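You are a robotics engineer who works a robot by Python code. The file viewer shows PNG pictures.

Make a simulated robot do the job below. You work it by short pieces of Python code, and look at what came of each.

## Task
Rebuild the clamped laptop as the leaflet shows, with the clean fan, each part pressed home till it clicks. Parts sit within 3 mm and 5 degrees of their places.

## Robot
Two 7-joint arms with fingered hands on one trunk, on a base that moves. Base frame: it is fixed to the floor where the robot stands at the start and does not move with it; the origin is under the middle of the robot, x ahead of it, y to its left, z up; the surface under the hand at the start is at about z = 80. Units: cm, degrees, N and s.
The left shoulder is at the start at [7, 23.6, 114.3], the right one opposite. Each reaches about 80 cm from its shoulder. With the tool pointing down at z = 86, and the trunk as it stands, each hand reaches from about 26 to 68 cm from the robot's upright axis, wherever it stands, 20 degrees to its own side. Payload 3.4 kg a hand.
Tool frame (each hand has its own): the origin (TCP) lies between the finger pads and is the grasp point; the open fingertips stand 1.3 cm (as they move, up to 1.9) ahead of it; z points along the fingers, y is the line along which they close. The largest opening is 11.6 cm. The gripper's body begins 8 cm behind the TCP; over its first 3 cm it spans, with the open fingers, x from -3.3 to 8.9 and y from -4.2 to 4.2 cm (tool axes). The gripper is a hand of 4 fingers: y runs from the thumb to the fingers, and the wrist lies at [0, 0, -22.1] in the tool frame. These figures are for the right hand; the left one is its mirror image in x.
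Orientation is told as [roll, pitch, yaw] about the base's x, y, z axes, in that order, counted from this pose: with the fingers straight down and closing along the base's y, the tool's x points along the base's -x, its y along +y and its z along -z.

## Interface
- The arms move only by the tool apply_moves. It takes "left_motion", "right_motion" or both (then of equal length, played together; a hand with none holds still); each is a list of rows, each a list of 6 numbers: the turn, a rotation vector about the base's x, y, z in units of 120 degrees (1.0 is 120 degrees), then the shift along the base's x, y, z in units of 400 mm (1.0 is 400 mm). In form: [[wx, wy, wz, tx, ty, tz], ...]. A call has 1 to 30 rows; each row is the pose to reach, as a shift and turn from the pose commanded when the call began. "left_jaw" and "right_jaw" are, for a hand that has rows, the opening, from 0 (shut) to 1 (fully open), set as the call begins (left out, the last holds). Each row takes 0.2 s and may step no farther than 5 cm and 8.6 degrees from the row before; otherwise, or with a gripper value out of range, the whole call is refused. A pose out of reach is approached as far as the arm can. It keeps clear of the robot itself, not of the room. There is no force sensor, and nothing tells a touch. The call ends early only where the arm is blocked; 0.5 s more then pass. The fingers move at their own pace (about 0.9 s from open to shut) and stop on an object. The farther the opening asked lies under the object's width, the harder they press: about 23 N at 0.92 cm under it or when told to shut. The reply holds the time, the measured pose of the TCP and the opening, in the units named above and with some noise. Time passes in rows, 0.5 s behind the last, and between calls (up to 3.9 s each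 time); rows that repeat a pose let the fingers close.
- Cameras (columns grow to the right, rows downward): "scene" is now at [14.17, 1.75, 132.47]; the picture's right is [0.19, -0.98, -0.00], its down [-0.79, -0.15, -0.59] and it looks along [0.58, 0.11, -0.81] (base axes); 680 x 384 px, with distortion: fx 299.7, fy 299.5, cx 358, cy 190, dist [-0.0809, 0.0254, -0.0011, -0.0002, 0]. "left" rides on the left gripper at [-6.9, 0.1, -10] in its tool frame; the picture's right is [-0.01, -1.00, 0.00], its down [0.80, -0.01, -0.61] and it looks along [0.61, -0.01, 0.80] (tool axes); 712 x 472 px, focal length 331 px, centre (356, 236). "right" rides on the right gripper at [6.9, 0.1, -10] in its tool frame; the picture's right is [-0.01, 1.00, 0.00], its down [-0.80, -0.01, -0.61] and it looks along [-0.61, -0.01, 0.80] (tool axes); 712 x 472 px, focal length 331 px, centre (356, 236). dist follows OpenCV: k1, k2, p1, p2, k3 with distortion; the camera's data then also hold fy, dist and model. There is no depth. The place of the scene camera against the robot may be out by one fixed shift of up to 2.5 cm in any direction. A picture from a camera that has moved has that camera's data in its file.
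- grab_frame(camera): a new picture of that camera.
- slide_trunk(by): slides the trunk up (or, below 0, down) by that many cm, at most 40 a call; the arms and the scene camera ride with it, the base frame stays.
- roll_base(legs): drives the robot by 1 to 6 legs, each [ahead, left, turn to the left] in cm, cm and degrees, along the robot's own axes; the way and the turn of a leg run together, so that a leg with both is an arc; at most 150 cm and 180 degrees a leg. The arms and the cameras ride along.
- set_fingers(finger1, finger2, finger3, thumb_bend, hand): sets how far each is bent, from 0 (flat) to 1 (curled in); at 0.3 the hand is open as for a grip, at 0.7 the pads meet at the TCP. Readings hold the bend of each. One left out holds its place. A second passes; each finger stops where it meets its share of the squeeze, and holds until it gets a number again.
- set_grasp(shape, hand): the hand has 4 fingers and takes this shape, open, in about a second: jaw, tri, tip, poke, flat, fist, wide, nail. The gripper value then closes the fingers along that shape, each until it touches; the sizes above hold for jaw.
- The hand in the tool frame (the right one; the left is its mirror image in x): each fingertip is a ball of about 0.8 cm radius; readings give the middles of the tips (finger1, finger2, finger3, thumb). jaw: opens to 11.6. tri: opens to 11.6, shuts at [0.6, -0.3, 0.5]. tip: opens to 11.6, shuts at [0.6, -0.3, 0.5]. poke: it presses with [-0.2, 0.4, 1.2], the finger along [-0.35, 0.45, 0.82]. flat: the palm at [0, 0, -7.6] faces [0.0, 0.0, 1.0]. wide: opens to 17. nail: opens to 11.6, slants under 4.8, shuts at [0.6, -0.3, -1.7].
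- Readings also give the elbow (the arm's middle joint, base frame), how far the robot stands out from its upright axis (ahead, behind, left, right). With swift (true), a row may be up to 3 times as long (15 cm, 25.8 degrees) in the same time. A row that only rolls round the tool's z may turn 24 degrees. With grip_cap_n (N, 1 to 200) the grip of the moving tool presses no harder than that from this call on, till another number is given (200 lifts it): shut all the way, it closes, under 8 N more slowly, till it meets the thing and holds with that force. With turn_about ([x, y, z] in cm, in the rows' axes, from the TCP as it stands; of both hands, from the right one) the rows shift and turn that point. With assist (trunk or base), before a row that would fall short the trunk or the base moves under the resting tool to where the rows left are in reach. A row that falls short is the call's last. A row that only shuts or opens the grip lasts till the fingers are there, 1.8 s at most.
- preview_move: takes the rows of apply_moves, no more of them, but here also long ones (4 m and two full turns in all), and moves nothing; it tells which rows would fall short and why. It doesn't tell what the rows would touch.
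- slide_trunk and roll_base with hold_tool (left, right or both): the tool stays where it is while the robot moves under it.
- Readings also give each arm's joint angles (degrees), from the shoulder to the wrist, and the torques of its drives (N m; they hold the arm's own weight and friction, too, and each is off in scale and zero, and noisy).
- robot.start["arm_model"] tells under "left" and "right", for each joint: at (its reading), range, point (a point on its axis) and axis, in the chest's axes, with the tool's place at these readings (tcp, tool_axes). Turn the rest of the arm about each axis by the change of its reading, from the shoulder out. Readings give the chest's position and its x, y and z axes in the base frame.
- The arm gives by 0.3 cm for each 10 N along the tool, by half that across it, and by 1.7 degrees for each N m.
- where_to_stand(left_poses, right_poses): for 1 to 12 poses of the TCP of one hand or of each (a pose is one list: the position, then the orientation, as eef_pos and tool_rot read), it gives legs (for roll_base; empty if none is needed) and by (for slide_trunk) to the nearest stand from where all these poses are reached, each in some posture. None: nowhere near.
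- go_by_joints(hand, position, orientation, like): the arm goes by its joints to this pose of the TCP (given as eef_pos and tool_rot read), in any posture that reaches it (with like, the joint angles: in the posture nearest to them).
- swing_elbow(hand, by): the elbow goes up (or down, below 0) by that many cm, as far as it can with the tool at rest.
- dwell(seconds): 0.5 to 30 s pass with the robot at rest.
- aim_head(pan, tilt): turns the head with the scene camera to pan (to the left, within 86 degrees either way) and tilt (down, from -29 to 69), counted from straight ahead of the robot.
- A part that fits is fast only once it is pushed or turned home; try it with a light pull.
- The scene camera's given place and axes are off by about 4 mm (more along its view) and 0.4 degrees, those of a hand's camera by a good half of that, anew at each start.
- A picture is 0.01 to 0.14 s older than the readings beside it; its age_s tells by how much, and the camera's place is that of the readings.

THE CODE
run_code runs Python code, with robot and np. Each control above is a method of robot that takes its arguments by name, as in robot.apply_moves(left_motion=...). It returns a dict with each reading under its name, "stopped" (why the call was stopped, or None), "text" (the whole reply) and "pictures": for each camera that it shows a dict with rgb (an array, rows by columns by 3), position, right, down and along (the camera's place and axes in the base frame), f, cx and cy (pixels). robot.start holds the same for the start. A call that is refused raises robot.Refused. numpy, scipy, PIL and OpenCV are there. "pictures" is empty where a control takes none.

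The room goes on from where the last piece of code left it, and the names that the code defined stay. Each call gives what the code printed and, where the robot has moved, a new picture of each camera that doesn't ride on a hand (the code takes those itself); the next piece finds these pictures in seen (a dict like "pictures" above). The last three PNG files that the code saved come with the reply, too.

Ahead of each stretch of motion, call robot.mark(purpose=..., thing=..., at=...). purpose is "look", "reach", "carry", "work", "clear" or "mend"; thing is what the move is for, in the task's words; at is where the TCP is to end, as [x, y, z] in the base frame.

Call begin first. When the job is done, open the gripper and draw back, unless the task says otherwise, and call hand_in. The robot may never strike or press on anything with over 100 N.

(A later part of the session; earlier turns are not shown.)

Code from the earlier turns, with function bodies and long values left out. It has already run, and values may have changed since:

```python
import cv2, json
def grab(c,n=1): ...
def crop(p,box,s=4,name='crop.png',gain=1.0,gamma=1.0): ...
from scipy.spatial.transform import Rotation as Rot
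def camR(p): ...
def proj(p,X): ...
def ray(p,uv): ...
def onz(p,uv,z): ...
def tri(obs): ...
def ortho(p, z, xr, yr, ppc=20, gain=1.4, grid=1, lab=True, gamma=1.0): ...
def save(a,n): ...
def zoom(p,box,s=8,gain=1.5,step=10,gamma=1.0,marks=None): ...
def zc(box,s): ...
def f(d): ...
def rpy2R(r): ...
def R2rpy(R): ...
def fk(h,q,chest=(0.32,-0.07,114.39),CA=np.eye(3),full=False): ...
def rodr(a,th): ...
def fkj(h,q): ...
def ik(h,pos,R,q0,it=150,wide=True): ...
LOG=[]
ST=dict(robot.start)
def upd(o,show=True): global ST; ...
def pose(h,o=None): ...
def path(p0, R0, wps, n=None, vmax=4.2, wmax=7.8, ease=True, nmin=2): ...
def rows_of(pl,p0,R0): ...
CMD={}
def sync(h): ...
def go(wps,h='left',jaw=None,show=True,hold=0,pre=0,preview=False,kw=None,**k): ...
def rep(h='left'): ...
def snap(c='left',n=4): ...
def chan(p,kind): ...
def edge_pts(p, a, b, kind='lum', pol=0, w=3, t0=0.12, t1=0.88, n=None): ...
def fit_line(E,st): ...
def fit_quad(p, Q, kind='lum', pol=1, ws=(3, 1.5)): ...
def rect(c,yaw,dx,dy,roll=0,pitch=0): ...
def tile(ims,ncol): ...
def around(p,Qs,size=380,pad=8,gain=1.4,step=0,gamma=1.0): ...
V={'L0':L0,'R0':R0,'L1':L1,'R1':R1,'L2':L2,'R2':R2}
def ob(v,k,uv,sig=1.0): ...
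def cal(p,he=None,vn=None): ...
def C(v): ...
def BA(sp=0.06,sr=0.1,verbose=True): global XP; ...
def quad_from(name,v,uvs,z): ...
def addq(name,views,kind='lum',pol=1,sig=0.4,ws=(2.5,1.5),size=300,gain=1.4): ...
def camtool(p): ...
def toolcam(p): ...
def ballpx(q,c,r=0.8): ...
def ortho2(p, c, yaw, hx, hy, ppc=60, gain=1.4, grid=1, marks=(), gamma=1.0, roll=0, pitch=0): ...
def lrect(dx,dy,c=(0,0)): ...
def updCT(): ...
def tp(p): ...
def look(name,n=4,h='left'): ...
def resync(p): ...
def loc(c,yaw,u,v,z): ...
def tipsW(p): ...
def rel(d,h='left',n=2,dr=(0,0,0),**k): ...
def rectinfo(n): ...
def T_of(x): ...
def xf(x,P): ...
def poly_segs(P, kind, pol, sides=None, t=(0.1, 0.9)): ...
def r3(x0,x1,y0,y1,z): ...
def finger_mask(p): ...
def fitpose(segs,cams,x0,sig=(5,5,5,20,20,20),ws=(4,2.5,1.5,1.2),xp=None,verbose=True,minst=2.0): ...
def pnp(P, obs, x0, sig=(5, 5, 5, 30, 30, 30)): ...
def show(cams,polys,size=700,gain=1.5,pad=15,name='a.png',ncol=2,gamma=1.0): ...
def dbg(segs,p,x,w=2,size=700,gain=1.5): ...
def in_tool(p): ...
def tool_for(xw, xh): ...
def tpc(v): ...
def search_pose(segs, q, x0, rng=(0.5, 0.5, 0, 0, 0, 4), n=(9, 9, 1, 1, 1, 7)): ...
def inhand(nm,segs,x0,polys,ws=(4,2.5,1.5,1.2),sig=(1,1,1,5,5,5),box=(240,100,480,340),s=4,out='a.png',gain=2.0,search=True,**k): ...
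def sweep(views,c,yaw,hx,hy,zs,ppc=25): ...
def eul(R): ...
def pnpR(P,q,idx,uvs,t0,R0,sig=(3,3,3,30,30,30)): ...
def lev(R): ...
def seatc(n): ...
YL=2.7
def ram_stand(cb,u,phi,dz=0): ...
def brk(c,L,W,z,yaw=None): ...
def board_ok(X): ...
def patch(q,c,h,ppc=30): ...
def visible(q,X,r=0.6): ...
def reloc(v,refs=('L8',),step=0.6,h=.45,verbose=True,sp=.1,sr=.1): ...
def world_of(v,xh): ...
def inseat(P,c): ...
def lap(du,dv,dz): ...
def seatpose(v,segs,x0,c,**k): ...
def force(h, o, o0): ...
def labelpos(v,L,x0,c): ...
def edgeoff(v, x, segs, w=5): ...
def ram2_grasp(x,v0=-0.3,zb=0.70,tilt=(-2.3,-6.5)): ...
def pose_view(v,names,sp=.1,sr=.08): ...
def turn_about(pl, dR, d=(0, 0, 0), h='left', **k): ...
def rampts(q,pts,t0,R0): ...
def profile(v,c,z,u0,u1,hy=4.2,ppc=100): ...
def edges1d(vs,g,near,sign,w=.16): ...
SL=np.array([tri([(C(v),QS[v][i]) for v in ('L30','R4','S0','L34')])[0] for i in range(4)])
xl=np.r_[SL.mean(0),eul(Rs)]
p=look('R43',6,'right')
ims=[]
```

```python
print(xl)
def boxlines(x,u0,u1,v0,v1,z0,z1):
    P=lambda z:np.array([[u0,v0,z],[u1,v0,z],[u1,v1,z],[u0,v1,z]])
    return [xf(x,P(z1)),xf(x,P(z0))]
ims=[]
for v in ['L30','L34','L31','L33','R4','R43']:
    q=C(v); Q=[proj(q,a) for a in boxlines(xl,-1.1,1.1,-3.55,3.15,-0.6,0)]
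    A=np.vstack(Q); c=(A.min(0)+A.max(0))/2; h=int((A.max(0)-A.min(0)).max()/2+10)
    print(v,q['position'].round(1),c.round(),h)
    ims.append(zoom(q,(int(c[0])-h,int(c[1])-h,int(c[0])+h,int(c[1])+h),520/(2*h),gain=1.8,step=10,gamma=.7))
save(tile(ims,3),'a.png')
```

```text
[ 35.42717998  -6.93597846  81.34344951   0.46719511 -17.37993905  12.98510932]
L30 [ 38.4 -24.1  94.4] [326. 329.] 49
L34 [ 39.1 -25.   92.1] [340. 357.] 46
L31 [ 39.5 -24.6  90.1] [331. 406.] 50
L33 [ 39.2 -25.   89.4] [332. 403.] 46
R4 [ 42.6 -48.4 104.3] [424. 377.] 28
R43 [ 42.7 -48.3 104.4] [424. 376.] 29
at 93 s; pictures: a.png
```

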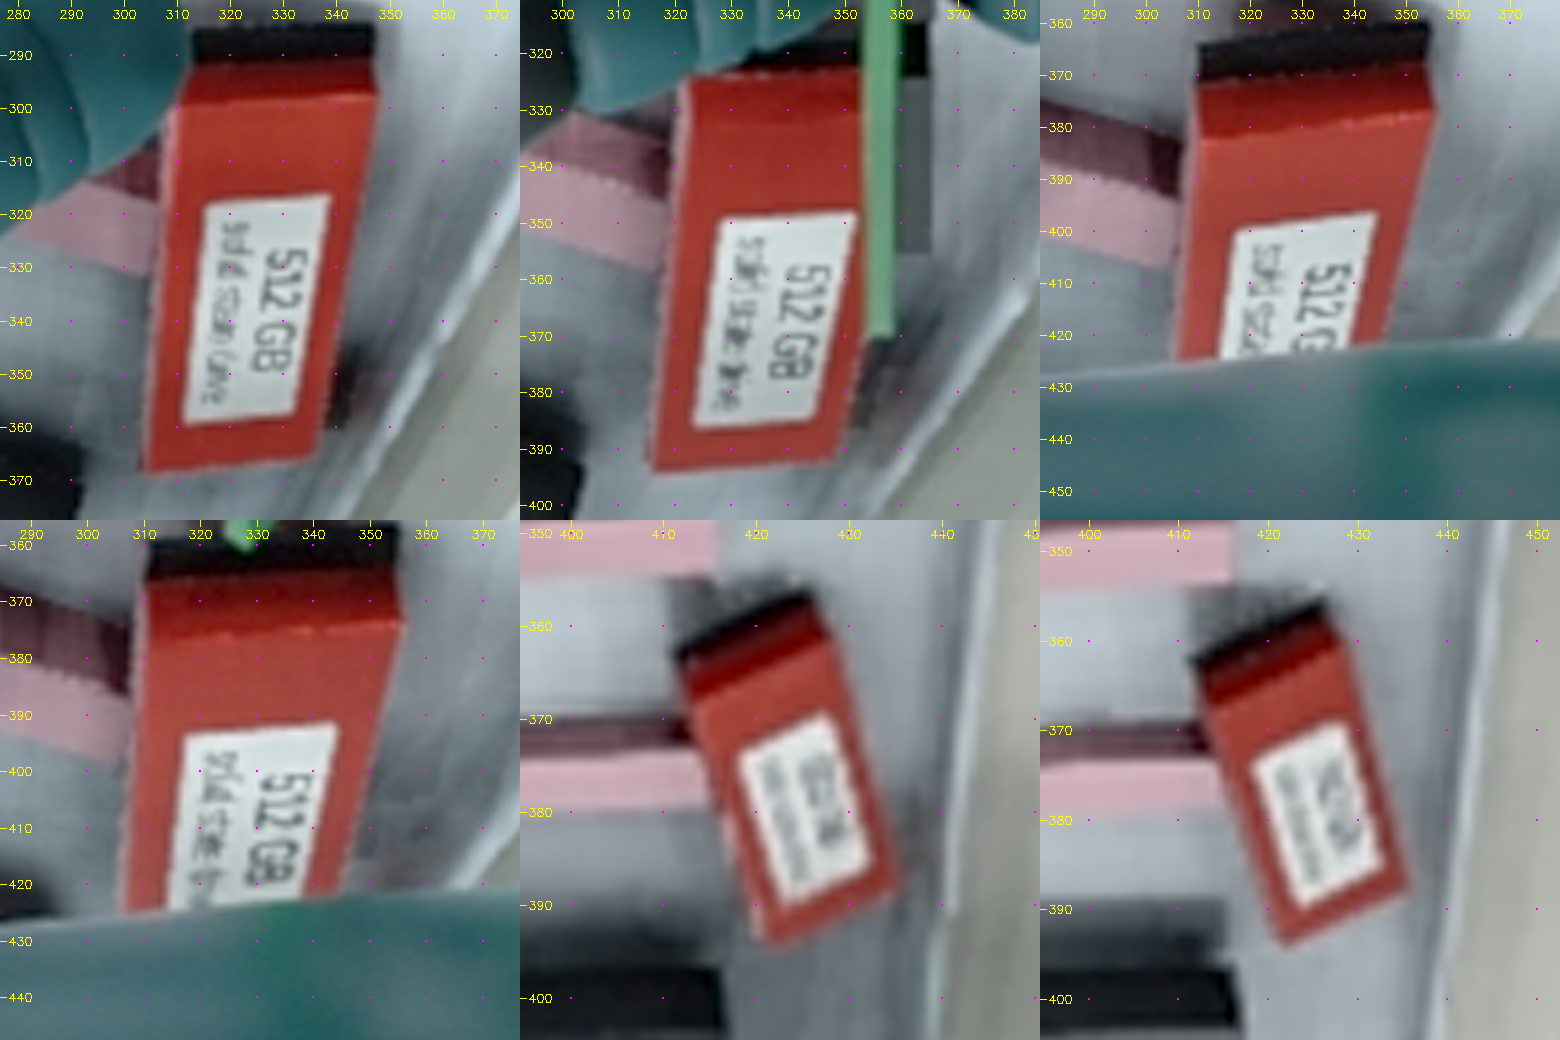

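```python
def planeview(q,x,o,a,b,ha,hb,ppc=150,gain=2.0,gamma=.7,grid=.5):
    # plane in part frame x: origin o, right axis a, up axis b
    A=-ha+(np.arange(int(2*ha*ppc))+.5)/ppc; B=hb-(np.arange(int(2*hb*ppc))+.5)/ppc
    P=np.array(o,float)+A[None,:,None]*np.array(a,float)+B[:,None,None]*np.array(b,float)
    R,t=T_of(x); uv=proj(q,P@R.T+t).astype(np.float32)
    im=cv2.remap(q['rgb'].astype(np.float32),uv[...,0],uv[...,1],cv2.INTER_CUBIC)
    im=(255*(np.clip(im*gain,0,255)/255)**gamma).astype(np.uint8).copy()
    for ga in np.arange(-np.floor(ha/grid),np.floor(ha/grid)+.1)*grid:
        for gb in np.arange(-np.floor(hb/grid),np.floor(hb/grid)+.1)*grid:
            c=int((ga+ha)*ppc); r=int((hb-gb)*ppc); im[max(r-1,0):r+2,max(c-1,0):c+2]=(0,255,255) if (ga==0 and gb==0) else (255,0,255)
    return im
ims=[planeview(C(v),xl,(0,-3.55,0),(1,0,0),(0,0,1),2.4,1.6) for v in ['L30','L31','L33','R43']]
save(tile(ims,2),'a.png')
ims=[]
for v in V:
    q=C(v); uv=proj(q,xl[:3]); H,W=q['rgb'].shape[:2]
    if 0<uv[0]<W and 0<uv[1]<H and (xl[:3]-q['position'])@q['along']>0: print(v,q['position'].round(1),uv.round())
```

```text
L0 [ 56.7  26.4 123.3] [592. 176.]
L1 [ 66.7  19.5 123.3] [521. 233.]
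L2 [ 49.3 -23.3 101.5] [430. 284.]
R2 [ 42.7 -48.4 104.3] [427. 381.]
L3 [ 49.  -23.9  91.3] [452. 408.]
R3 [ 42.8 -48.4 104.3] [427. 380.]
L4 [ 51.2 -21.4  89.8] [524. 422.]
R4 [ 42.6 -48.4 104.3] [426. 381.]
L5 [ 51.1 -21.6  89.5] [523. 429.]
L6 [ 51.2 -21.5  89.5] [524. 429.]
R6 [ 42.6 -48.4 104.2] [426. 382.]
L7 [ 51.1 -21.5  92.7] [503. 374.]
R7 [ 42.6 -48.4 104.2] [426. 382.]
L8 [ 49.2  38.2 100.3] [229. 427.]
S0 [ 14.7   2.1 131.3] [431. 272.]
L9 [53.5  5.8 95.1] [538. 363.]
L10 [54.3  5.3 90.9] [568. 447.]
L11 [54.1  5.4 90.7] [573. 448.]
L12 [54.1  5.4 93. ] [552. 407.]
L13 [54.1  5.4 93. ] [552. 407.]
L14 [54.4  5.6 94.1] [539. 395.]
L15 [54.4  5.6 94.1] [539. 395.]
L16 [54.4  5.6 94.1] [539. 395.]
L17 [54.5  5.6 92.4] [549. 421.]
L18 [54.5  5.6 94.2] [536. 393.]
L19 [57.1  5.9 91.9] [522. 363.]
L20 [57.1  5.8 94.5] [511. 328.]
R29 [ 42.7 -48.2 104.3] [426. 379.]
L30 [ 38.4 -24.1  94.4] [325. 338.]
R30 [ 42.7 -48.2 104.2] [426. 380.]
L31 [ 39.5 -24.6  90.1] [328. 417.]
R31 [ 42.7 -48.2 104.2] [426. 380.]
L32 [ 39.2 -25.   89.4] [329. 414.]
L33 [ 39.2 -25.   89.4] [329. 414.]
R33 [ 42.7 -48.3 104.2] [426. 380.]
L34 [ 39.1 -25.   92.1] [338. 367.]
R43 [ 42.7 -48.3 104.4] [426. 380.]
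at 93 s; pictures: a.png
```

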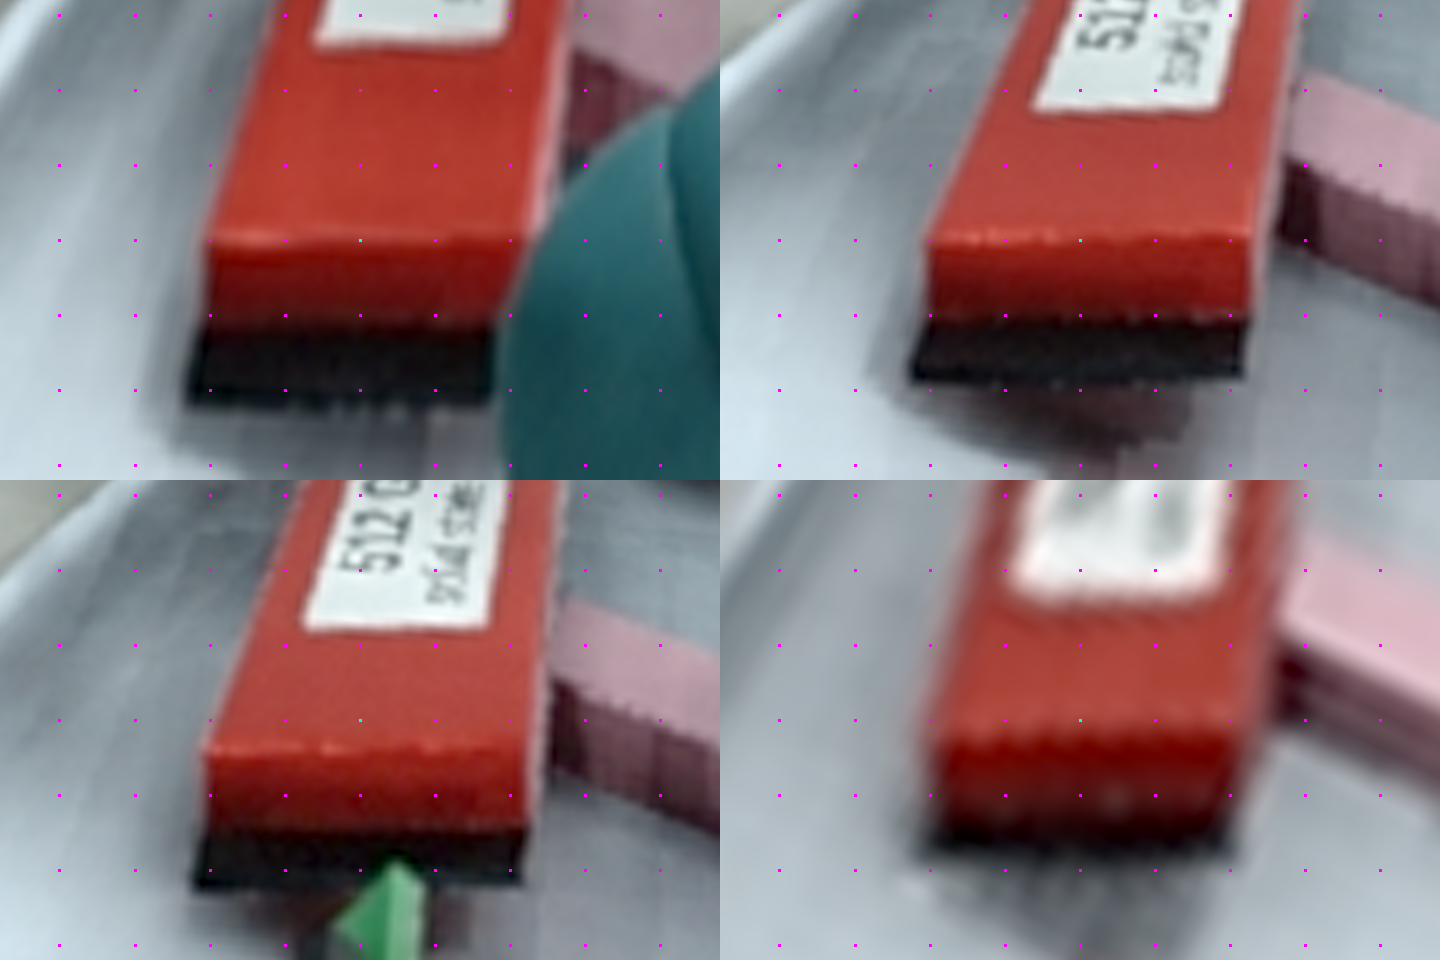

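```python
def tcp_for_pair(mid,rpy,side=1):
    Rl=Rot.from_euler('xyz',rpy,degrees=True).as_matrix(); return np.array(mid)-Rl@np.array([1.9*side,0,-0.5])
rp=(0,25,-77)
mid=loc(xl[:2],13,0.45,-4.3,83.3)
Ph=tcp_for_pair(mid,rp); print(Ph)
p0=CMD['left'][0]
wps=[(p0+[-0.5,-2,4],(0,1,84)),((41,13,91),(0,12,5)),(Ph+[0,1,2.5],(0,23,-68)),(Ph,rp)]
go(wps,preview=True,n=26)
```

```text
[36.49310796 -9.55258462 84.55612859]
26 every row is in reach
left fingertips at the last pose, as now bent (base frame): [[37.2, -11.0, 83.4], [36.4, -7.7, 85.1], [35.3, -7.9, 85.0], [36.2, -11.3, 83.5]]
(h, pos, R, q0, it=150, wide=True)
at 93 s; pictures: scene
```

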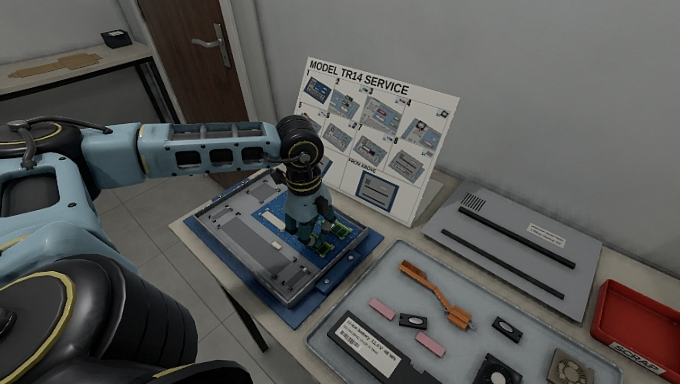

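```python
robot.mark(purpose='reach',thing='SSD',at=[float(v) for v in Ph])
o=go(wps,jaw=2.8/11.6,kw=dict(grip_cap_n=8))
p=look('L44',5); look('R44',4,'right')
q=C('L44')
save(zoom(p,(0,0,712,472),s=2,gain=1.4,step=0,marks=[proj(q,a) for a in boxlines(xl,-1.1,1.1,-3.55,3.15,-0.7,0)]),'a.png')
```

```text
t 98.8 stop None | pos [36.48, -9.55, 84.6] [0.0, 25.0, -77.0] err [-0.01  0.    0.04] w 2.95 
   q [90.1, -8.0, -106.5, 97.9, -80.3, 95.6, -62.0] tau [8.66, 0.6, 6.4, 1.7, 0.35, 0.13, -0.23] 
   bend [0.6, 0.6, 0.6, 0.6] tips [[-1.91, 2.22, 0.55], [1.86, 2.2, 0.36], [1.86, -2.11, 0.36], [-1.86, -2.13, 0.38]]
L44 cam-derived tcp [36.4  -9.55 84.55] [ -0.11  25.12 -77.03] cmd [36.49 -9.55 84.56] [ -0.  25. -77.]
R44 cam-derived tcp [ 42.89 -41.04  93.93] [-0.2  -0.03 87.97] cmd [ 43. -41.  94.] [ 0.  0. 88.]
at 99 s; pictures: scene, a.png
```

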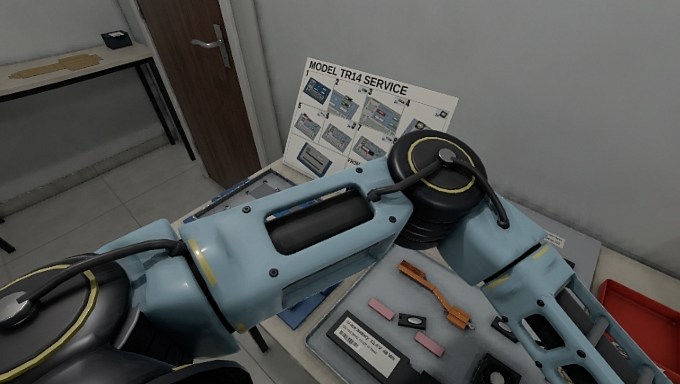

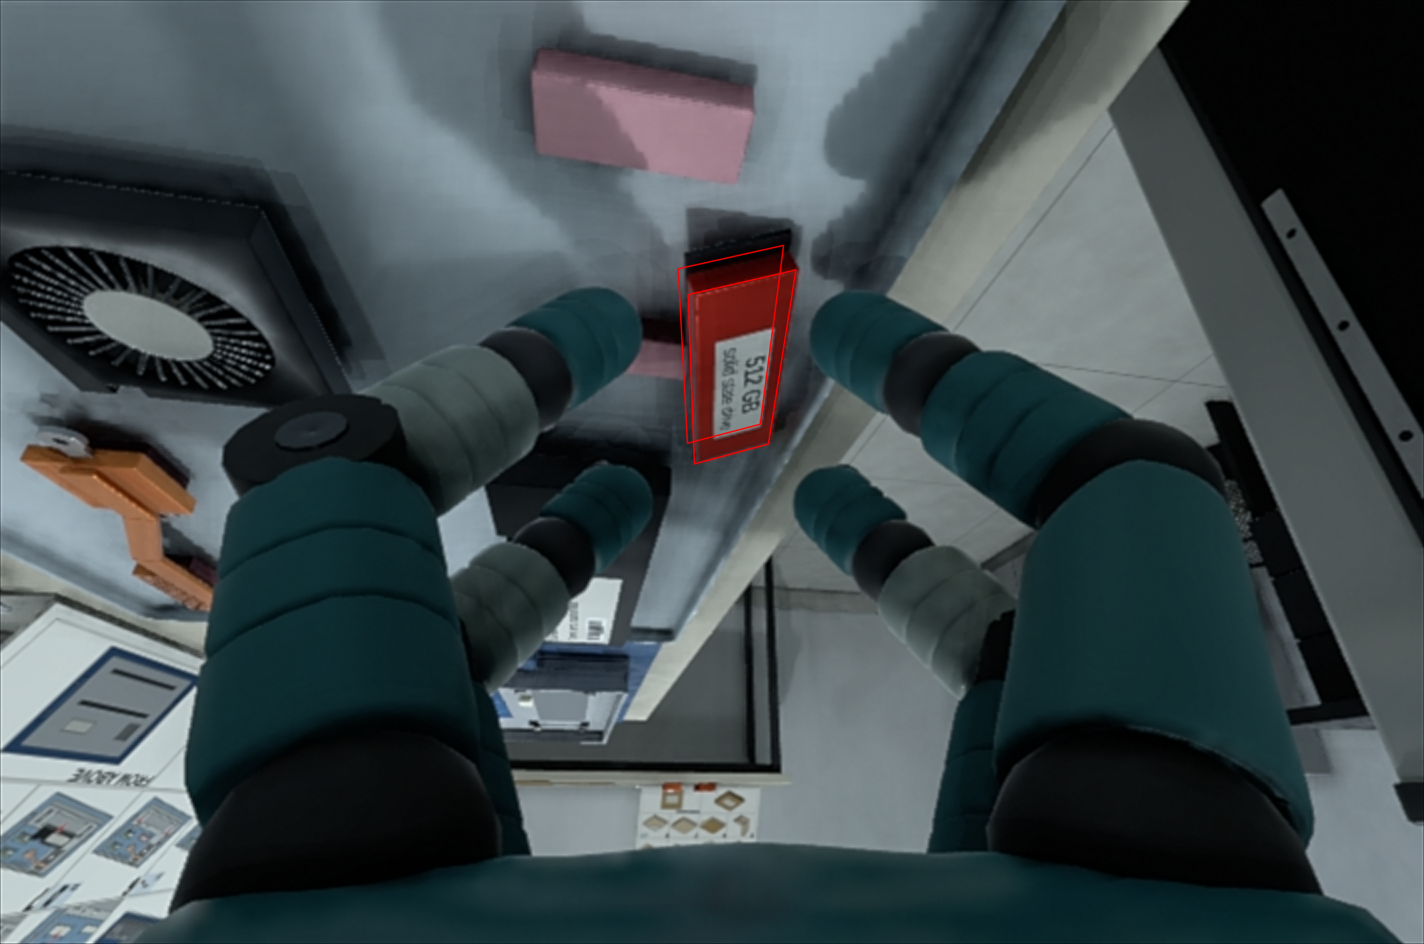

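```python
qt=toolcam(V['L44'])
def onx(qt,uv,x):
    d=qt['along']+qt['right']*(uv[0]-qt['cx'])/qt['f']+qt['down']*(uv[1]-qt['cy'])/qt['f']; s=(x-qt['position'][0])/d[0]; return qt['position']+s*d
for nm,uv in [('ballL',(299.5,164.5)),('knL',(263,188)),('kn2L',(157,222)),('ballR',(427,167.5)),('knR',(465,191))]:
    print(nm,onx(qt,uv,-1.9).round(2))
q=C('L44')
im1=ortho2(q,(36.5,-10,81.0),YL,4.5,5,ppc=80,gain=1.6,grid=0.5,gamma=.9)
im2=ortho2(C('L30'),(36.5,-10,81.0),YL,4.5,5,ppc=80,gain=1.4,grid=0.5,gamma=.9)
save(tile([im1,im2],2),'a.png')
save(zoom(V['L44'],(250,10,520,240),s=6,gain=1.6,step=10),'b.png')
```

```text
ballL [-1.9   2.18  0.8 ]
knL [-1.9   3.07 -0.88]
kn2L [-1.9   5.43 -2.74]
ballR [-1.9  -2.22  0.65]
knR [-1.9  -3.11 -0.97]
at 99 s; pictures: a.png, b.png
```

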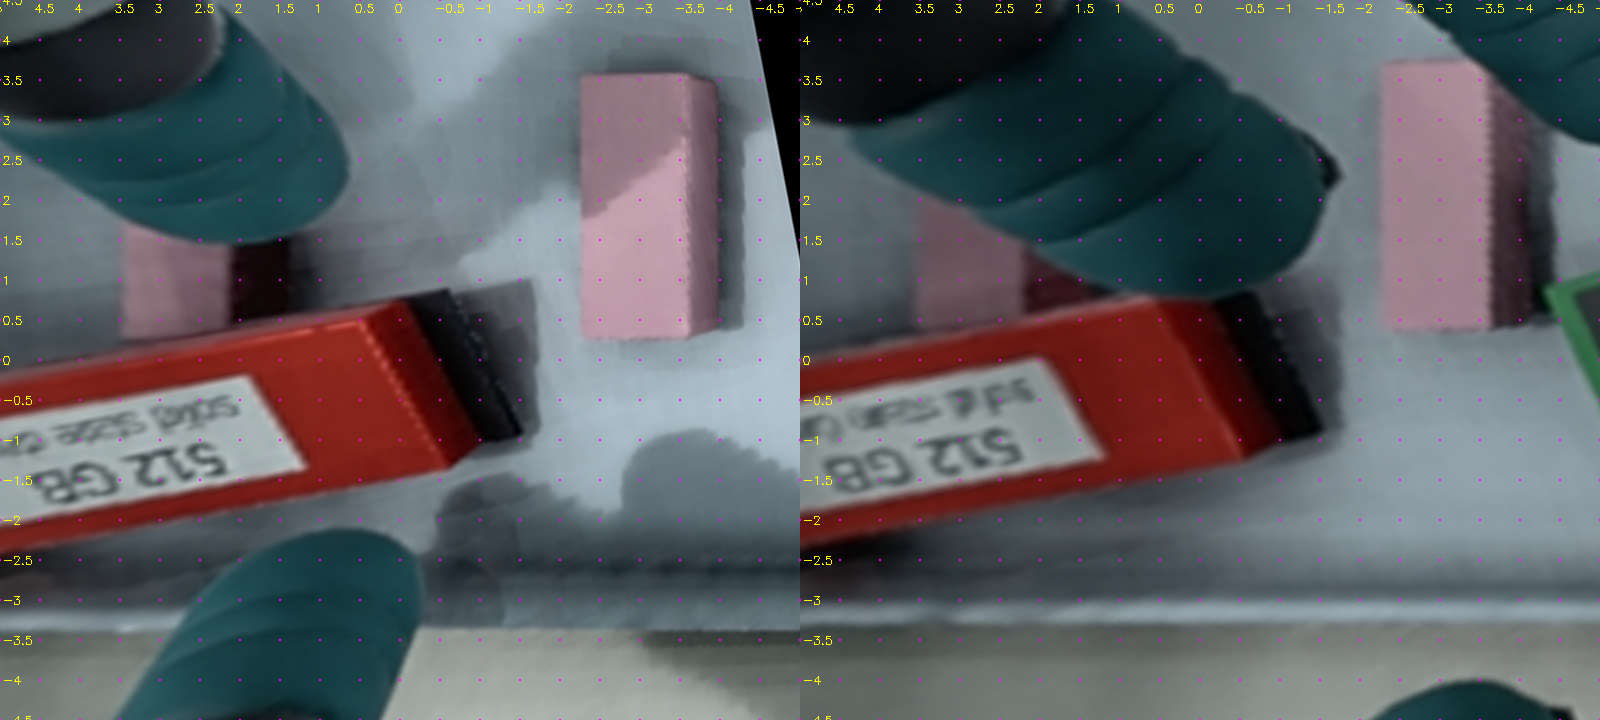

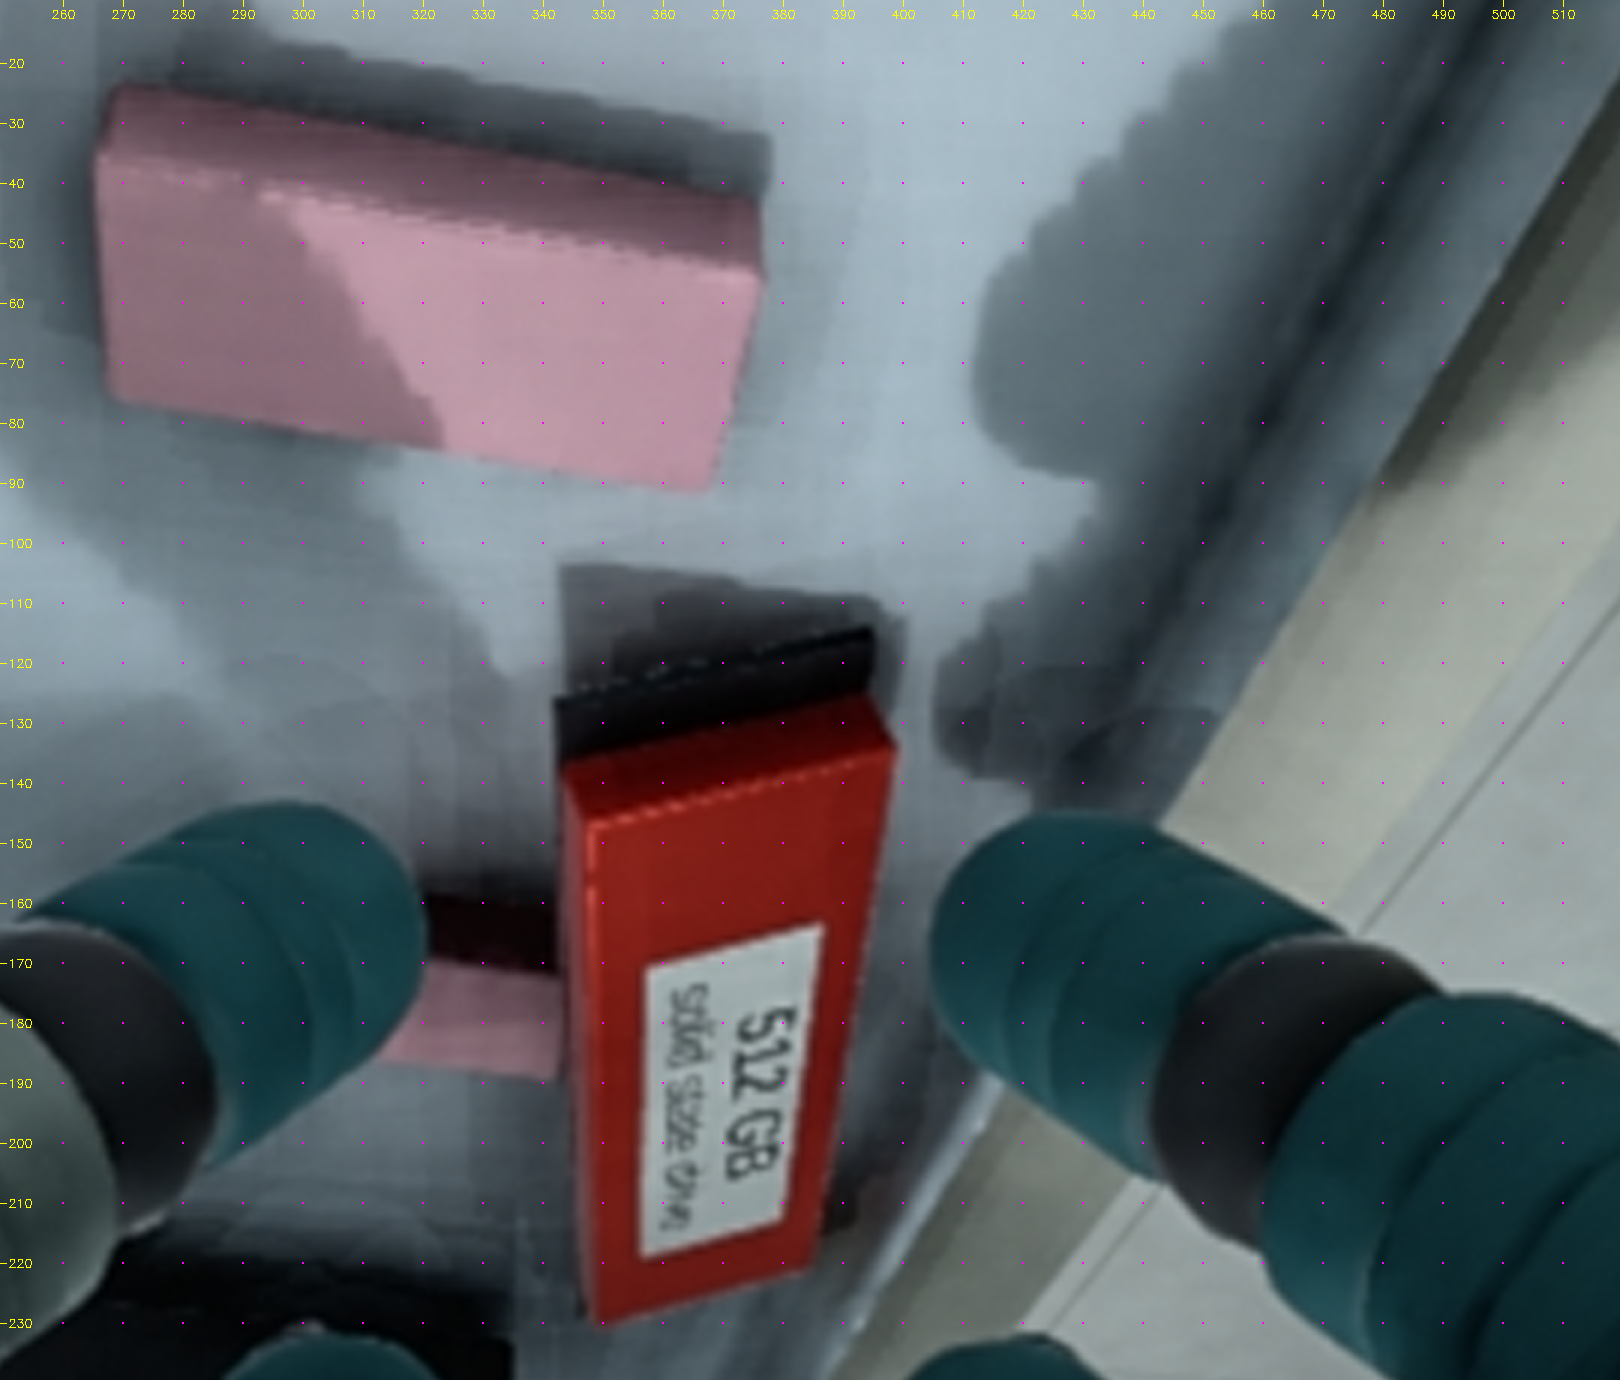

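```python
P1=tcp_for_pair(loc(xl[:2],13,0.36,-3.95,81.5),rp); P2=tcp_for_pair(loc(xl[:2],13,0.42,-3.15,81.1),rp)
robot.mark(purpose='reach',thing='SSD',at=[float(v) for v in P2])
o0=dict(ST)
o=go([(P1,rp),(P2,rp)],n=6)
print(force('left',ST,o0))
p=look('L45',5); q=C('L45')
save(zoom(p,(240,80,480,300),s=6,gain=1.7,step=10,marks=[proj(q,a) for a in boxlines(xl,-1.06,1.06,-3.55,3.15,-0.7,0)]),'a.png')
```

```text
t 100.5 stop None | pos [36.25, -8.6, 82.65] [-0.1, 24.9, -77.0] err [ 0.04 -0.16  0.29] w 2.93 
   q [88.6, -6.8, -109.1, 99.6, -82.6, 93.2, -61.4] tau [7.14, 0.93, 4.11, 2.0, 0.32, 0.22, -0.28] 
   bend [0.61, 0.6, 0.6, 0.6] tips [[-1.87, 2.12, 0.38], [1.86, 2.2, 0.36], [1.86, -2.11, 0.36], [-1.86, -2.13, 0.38]]
[ 0.5 -3.   6.2]
L45 cam-derived tcp [36.17 -8.57 82.56] [ -0.1   24.87 -77.01] cmd [36.21 -8.44 82.36] [ -0.  25. -77.]
at 101 s; pictures: scene, a.png
```

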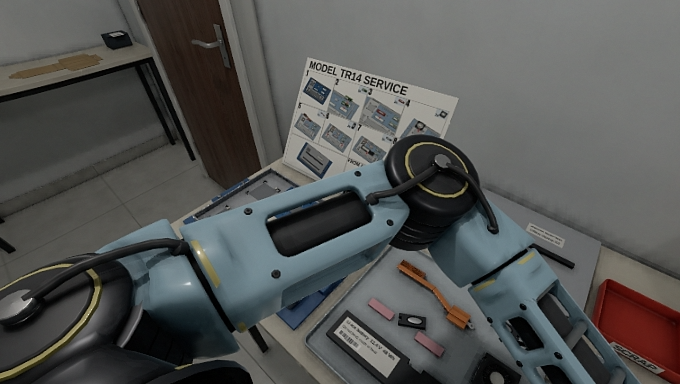

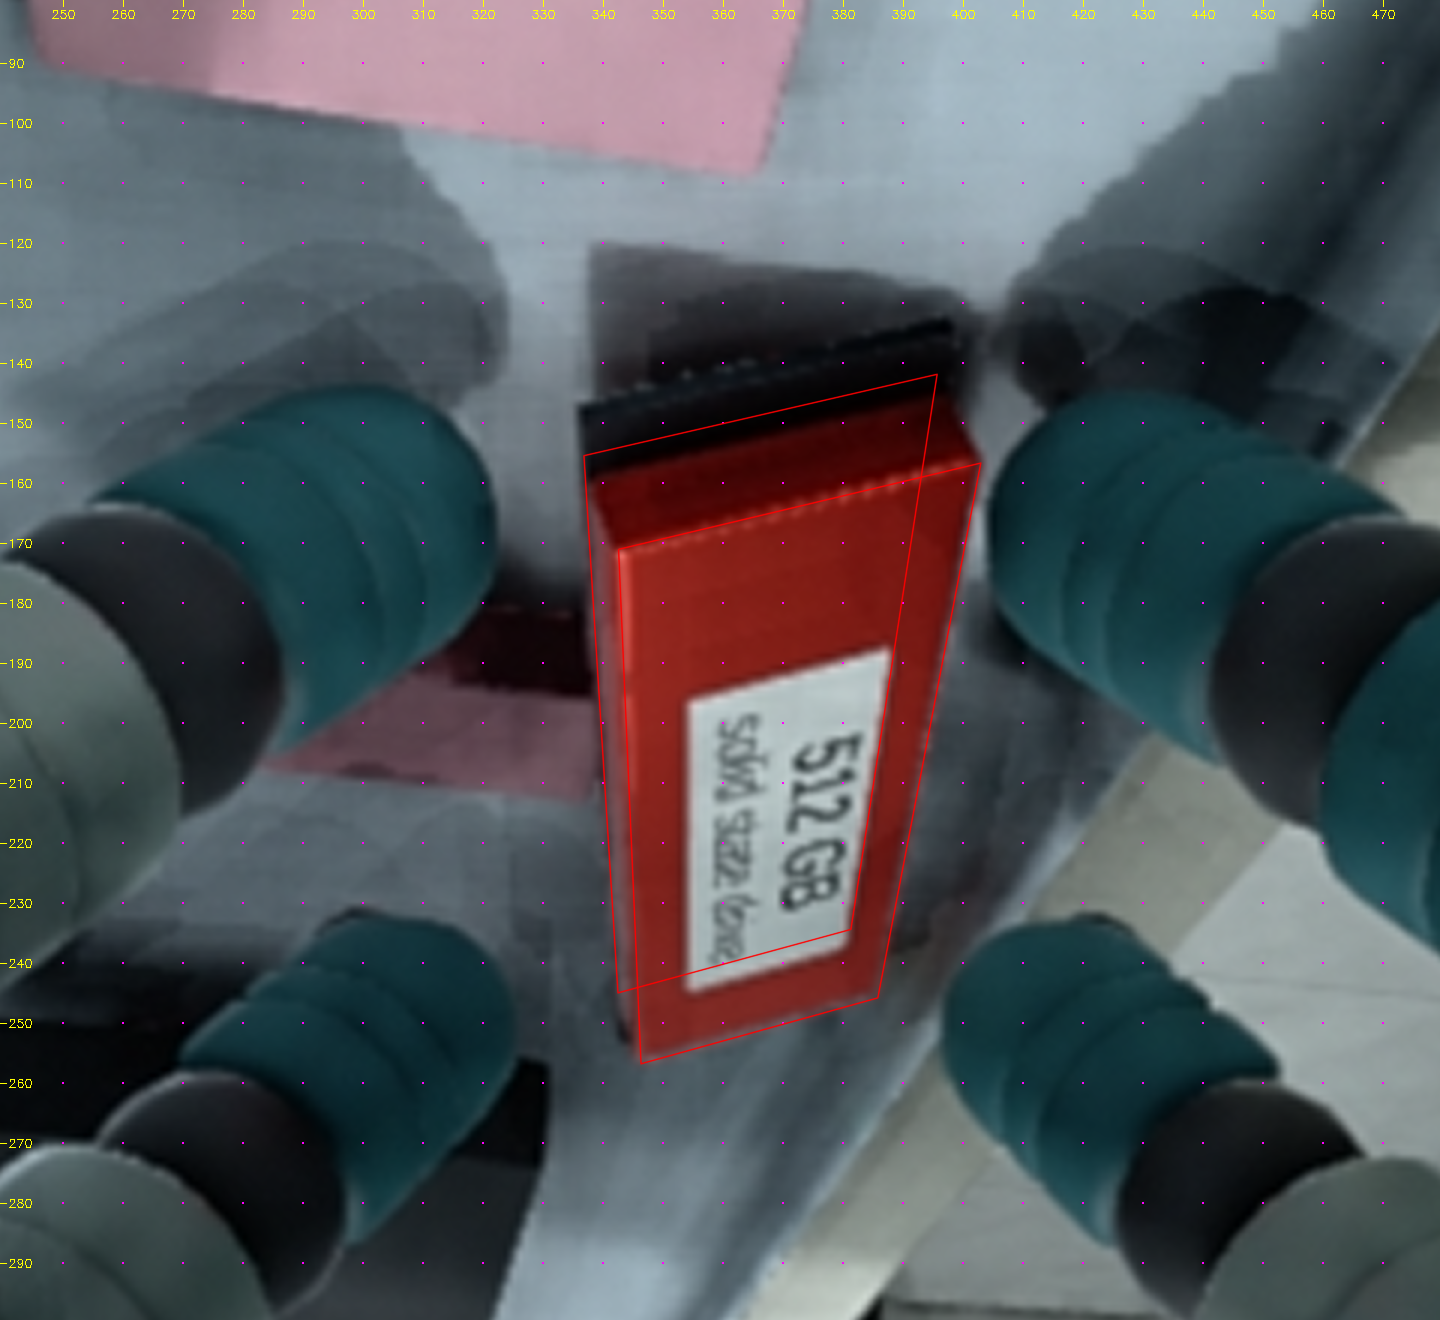

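```python
def balls(v,pxs,xs):
    qt=toolcam(V[v]); t,R=tpc(v); return np.array([t+R@onx(qt,uv,x) for uv,x in zip(pxs,xs)])
def inl(P,c,yaw):
    P=np.atleast_2d(P); a=np.radians(yaw); d=P[:,:2]-np.array(c[:2]); return np.c_[d[:,0]*np.cos(a)+d[:,1]*np.sin(a),-d[:,0]*np.sin(a)+d[:,1]*np.cos(a),P[:,2]]
t,R=tpc('L45'); B=t+V['L45']['tips']@R.T
print(inl(B,xl,13).round(2)); print(inl(B,(36.5,-10),YL).round(2))
B2=balls('L45',[(300,165.5),(426,166.5)],[-1.9,-1.9]); print(inl(B2,xl,13).round(2))
save(zoom(V['L45'],(240,80,480,300),s=6,gain=1.7,step=10,marks=[proj(C('L45'),b+0.8*(np.cos(a)[:,None]*C('L45')['right']+np.sin(a)[:,None]*C('L45')['down'])) for b in B for a in [np.linspace(0,6.283,30)]]),'a.png')
for i in range(3):
    pass
print([ (round(l['t'],1),np.round(l['left_joint torques'],2).tolist()) for l in LOG[-4:]])
```

```text
[[ 2.48 -3.29 81.42]
 [ 2.56  0.09 83.01]
 [-1.75  0.08 83.02]
 [-1.77 -3.28 81.43]]
[[ 2.1   0.32 81.42]
 [ 1.57  3.65 83.01]
 [-2.67  2.88 83.02]
 [-2.08 -0.44 81.43]]
[[ 2.51 -3.17 81.1 ]
 [-1.85 -3.17 81.1 ]]
[(92.2, [-3.49, -1.09, -0.99, 2.04, 0.52, -0.66, -0.31]), (93.3, [3.94, -1.38, 6.36, 1.75, 0.19, -0.07, -0.26]), (98.8, [8.66, 0.6, 6.4, 1.7, 0.35, 0.13, -0.23]), (100.5, [7.14, 0.93, 4.11, 2.0, 0.32, 0.22, -0.28])]
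at 101 s; pictures: a.png
```

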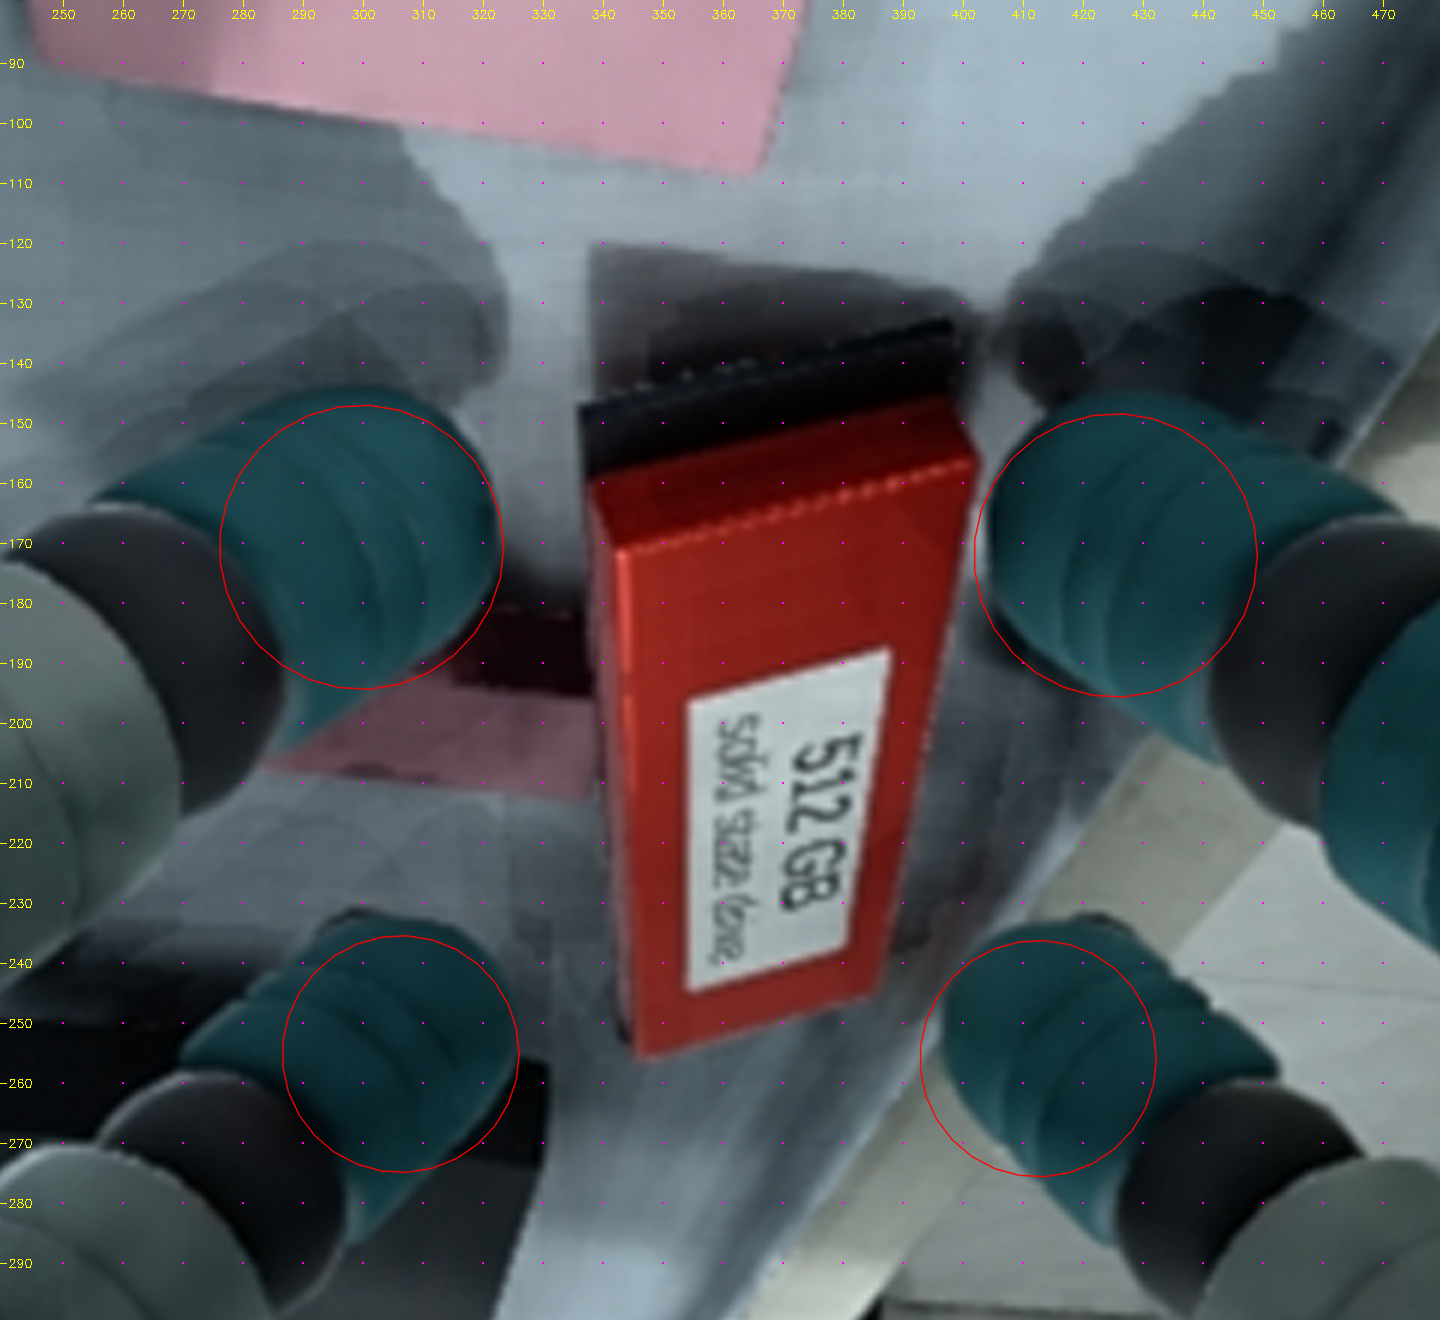

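```python
robot.mark(purpose='reach',thing='SSD',at=[float(v) for v in CMD['left'][0]])
d=loc((0,0),13,0.0,0.3,0.08)
o=rel(d,n=2,jaw=0,hold=3,kw=dict(grip_cap_n=6))
print(force('left',ST,o0))
p=look('L46',5); q=C('L46')
save(zoom(p,(240,80,480,300),s=6,gain=1.7,step=10,marks=[proj(q,a) for a in boxlines(xl,-1.06,1.06,-3.55,3.15,-0.7,0)]),'a.png')
```

```text
t 102.1 stop None | pos [35.94, -8.28, 82.53] [-0.2, 25.0, -77.0] err [-0.2  -0.13  0.09] w 1.28 
   q [88.7, -6.2, -109.2, 100.5, -82.6, 93.1, -61.1] tau [7.04, 0.67, 4.92, 1.71, 0.13, 0.0, -0.2] 
   bend [0.63, 0.7, 0.7, 0.63] tips [[-1.93, 1.95, 0.42], [1.9, 0.7, 0.5], [1.89, -0.69, 0.5], [-1.74, -1.74, 0.36]]
[ 0.2 -1.2  5.5]
L46 cam-derived tcp [35.97 -8.3  82.53] [ -0.1  24.9 -77. ] cmd [36.14 -8.15 82.44] [ -0.  25. -77.]
at 102 s; pictures: scene, a.png
```

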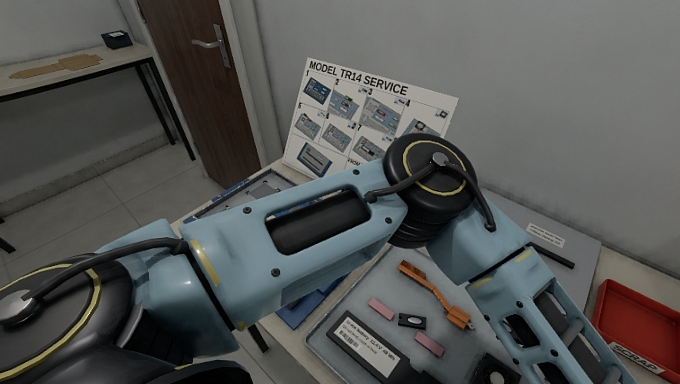

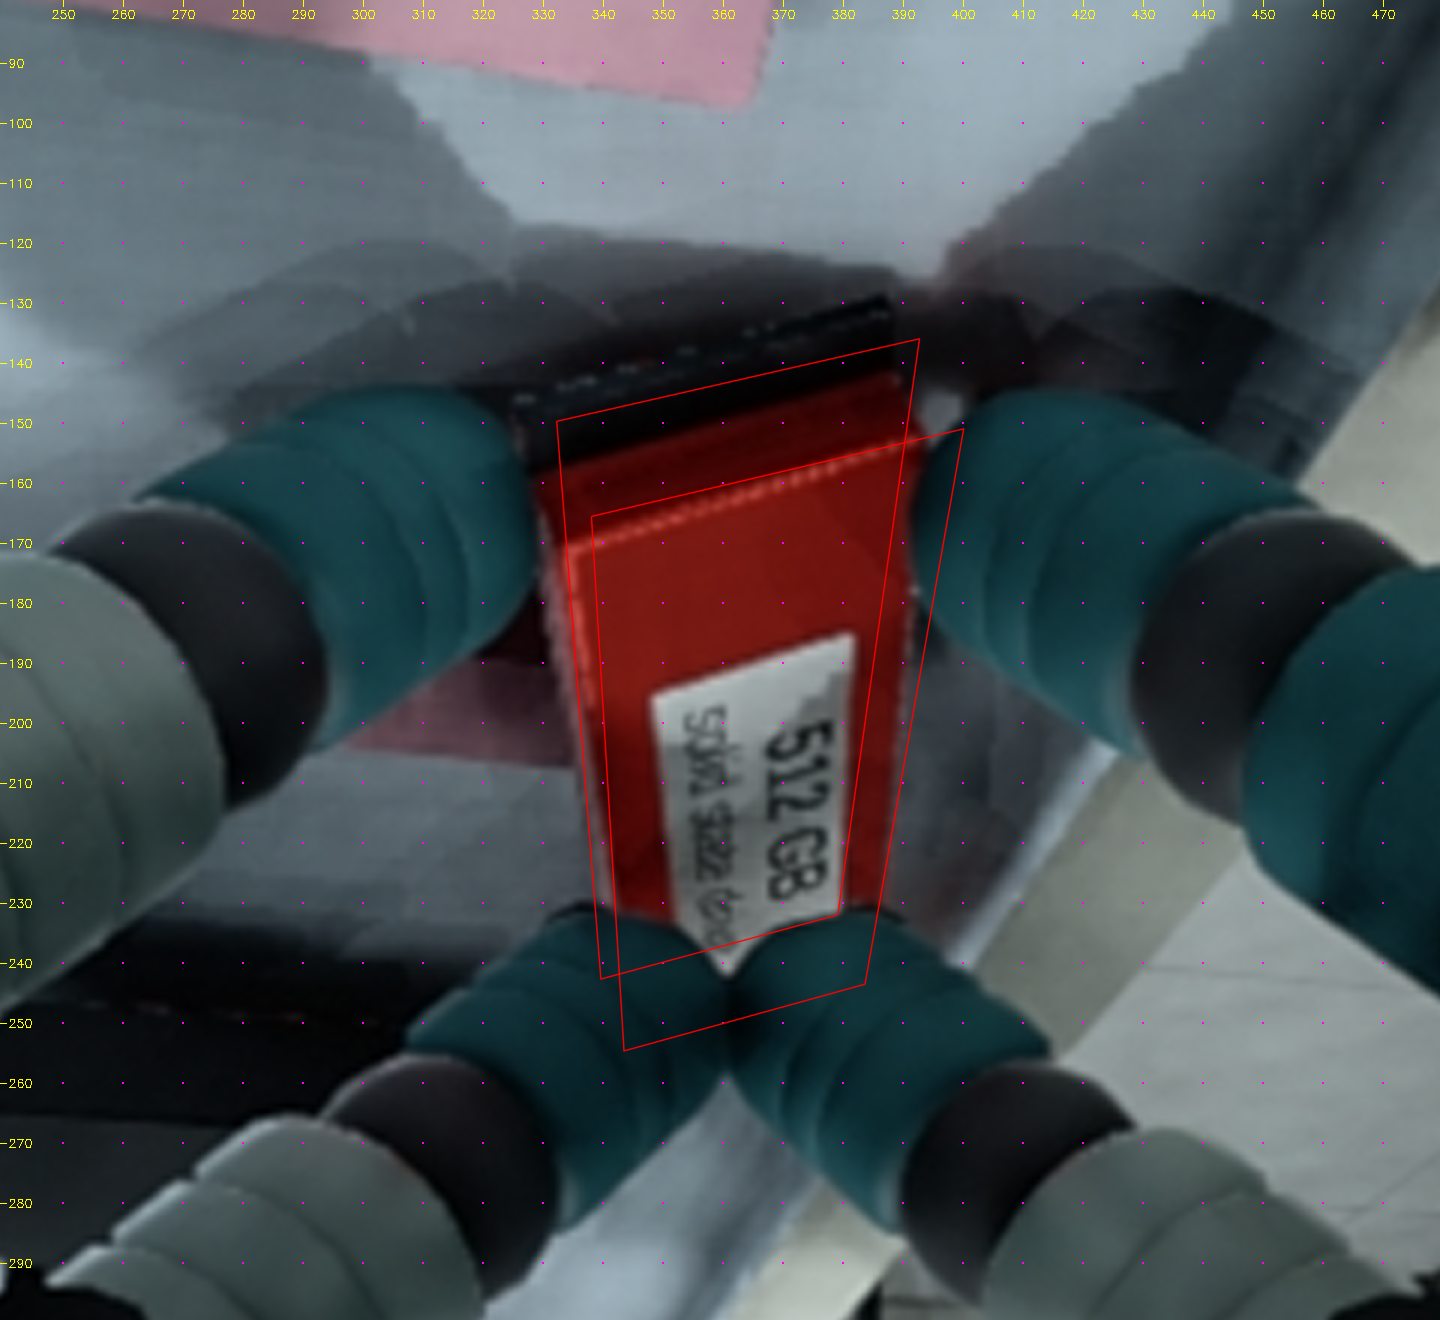

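```python
robot.mark(purpose='carry',thing='SSD',at=[float(v) for v in CMD['left'][0]+[0.1,0,1.3]])
o=rel((0.1,0,1.3),n=3)
p=look('L47',5); look('R47',4,'right')
print(SL)
save(tile([zoom(p,(240,80,480,300),s=4,gain=1.7,step=10),zoom(V['R47'],(370,320,480,420),s=8,gain=1.7,step=10)],2),'a.png')
```

```text
t 103.4 stop None | pos [36.09, -8.24, 83.84] [-0.3, 25.2, -77.0] err [-0.15 -0.09  0.1 ] w 0.25 
   q [89.8, -5.7, -107.8, 101.1, -81.4, 94.3, -61.0] tau [8.58, 0.01, 6.09, 1.82, 0.33, 0.16, -0.24] 
   bend [0.67, 0.7, 0.7, 0.68] tips [[-1.86, 1.25, 0.46], [1.9, 0.7, 0.5], [1.86, -0.77, 0.61], [-1.8, -1.08, 0.49]]
L47 cam-derived tcp [36.25 -8.18 83.85] [ -0.14  25.16 -77.1 ] cmd [36.24 -8.15 83.74] [ -0.  25. -77.]
R47 cam-derived tcp [ 42.89 -41.05  93.94] [-0.19 -0.03 87.97] cmd [ 43. -41.  94.] [ 0.  0. 88.]
[[36.52171979 -8.76305655 81.53904323]
 [35.25468667 -9.06344623 81.1162562 ]
 [34.3246631  -5.12995714 81.15893832]
 [35.60765037 -4.78745391 81.55956028]]
at 103 s; pictures: scene, a.png
```

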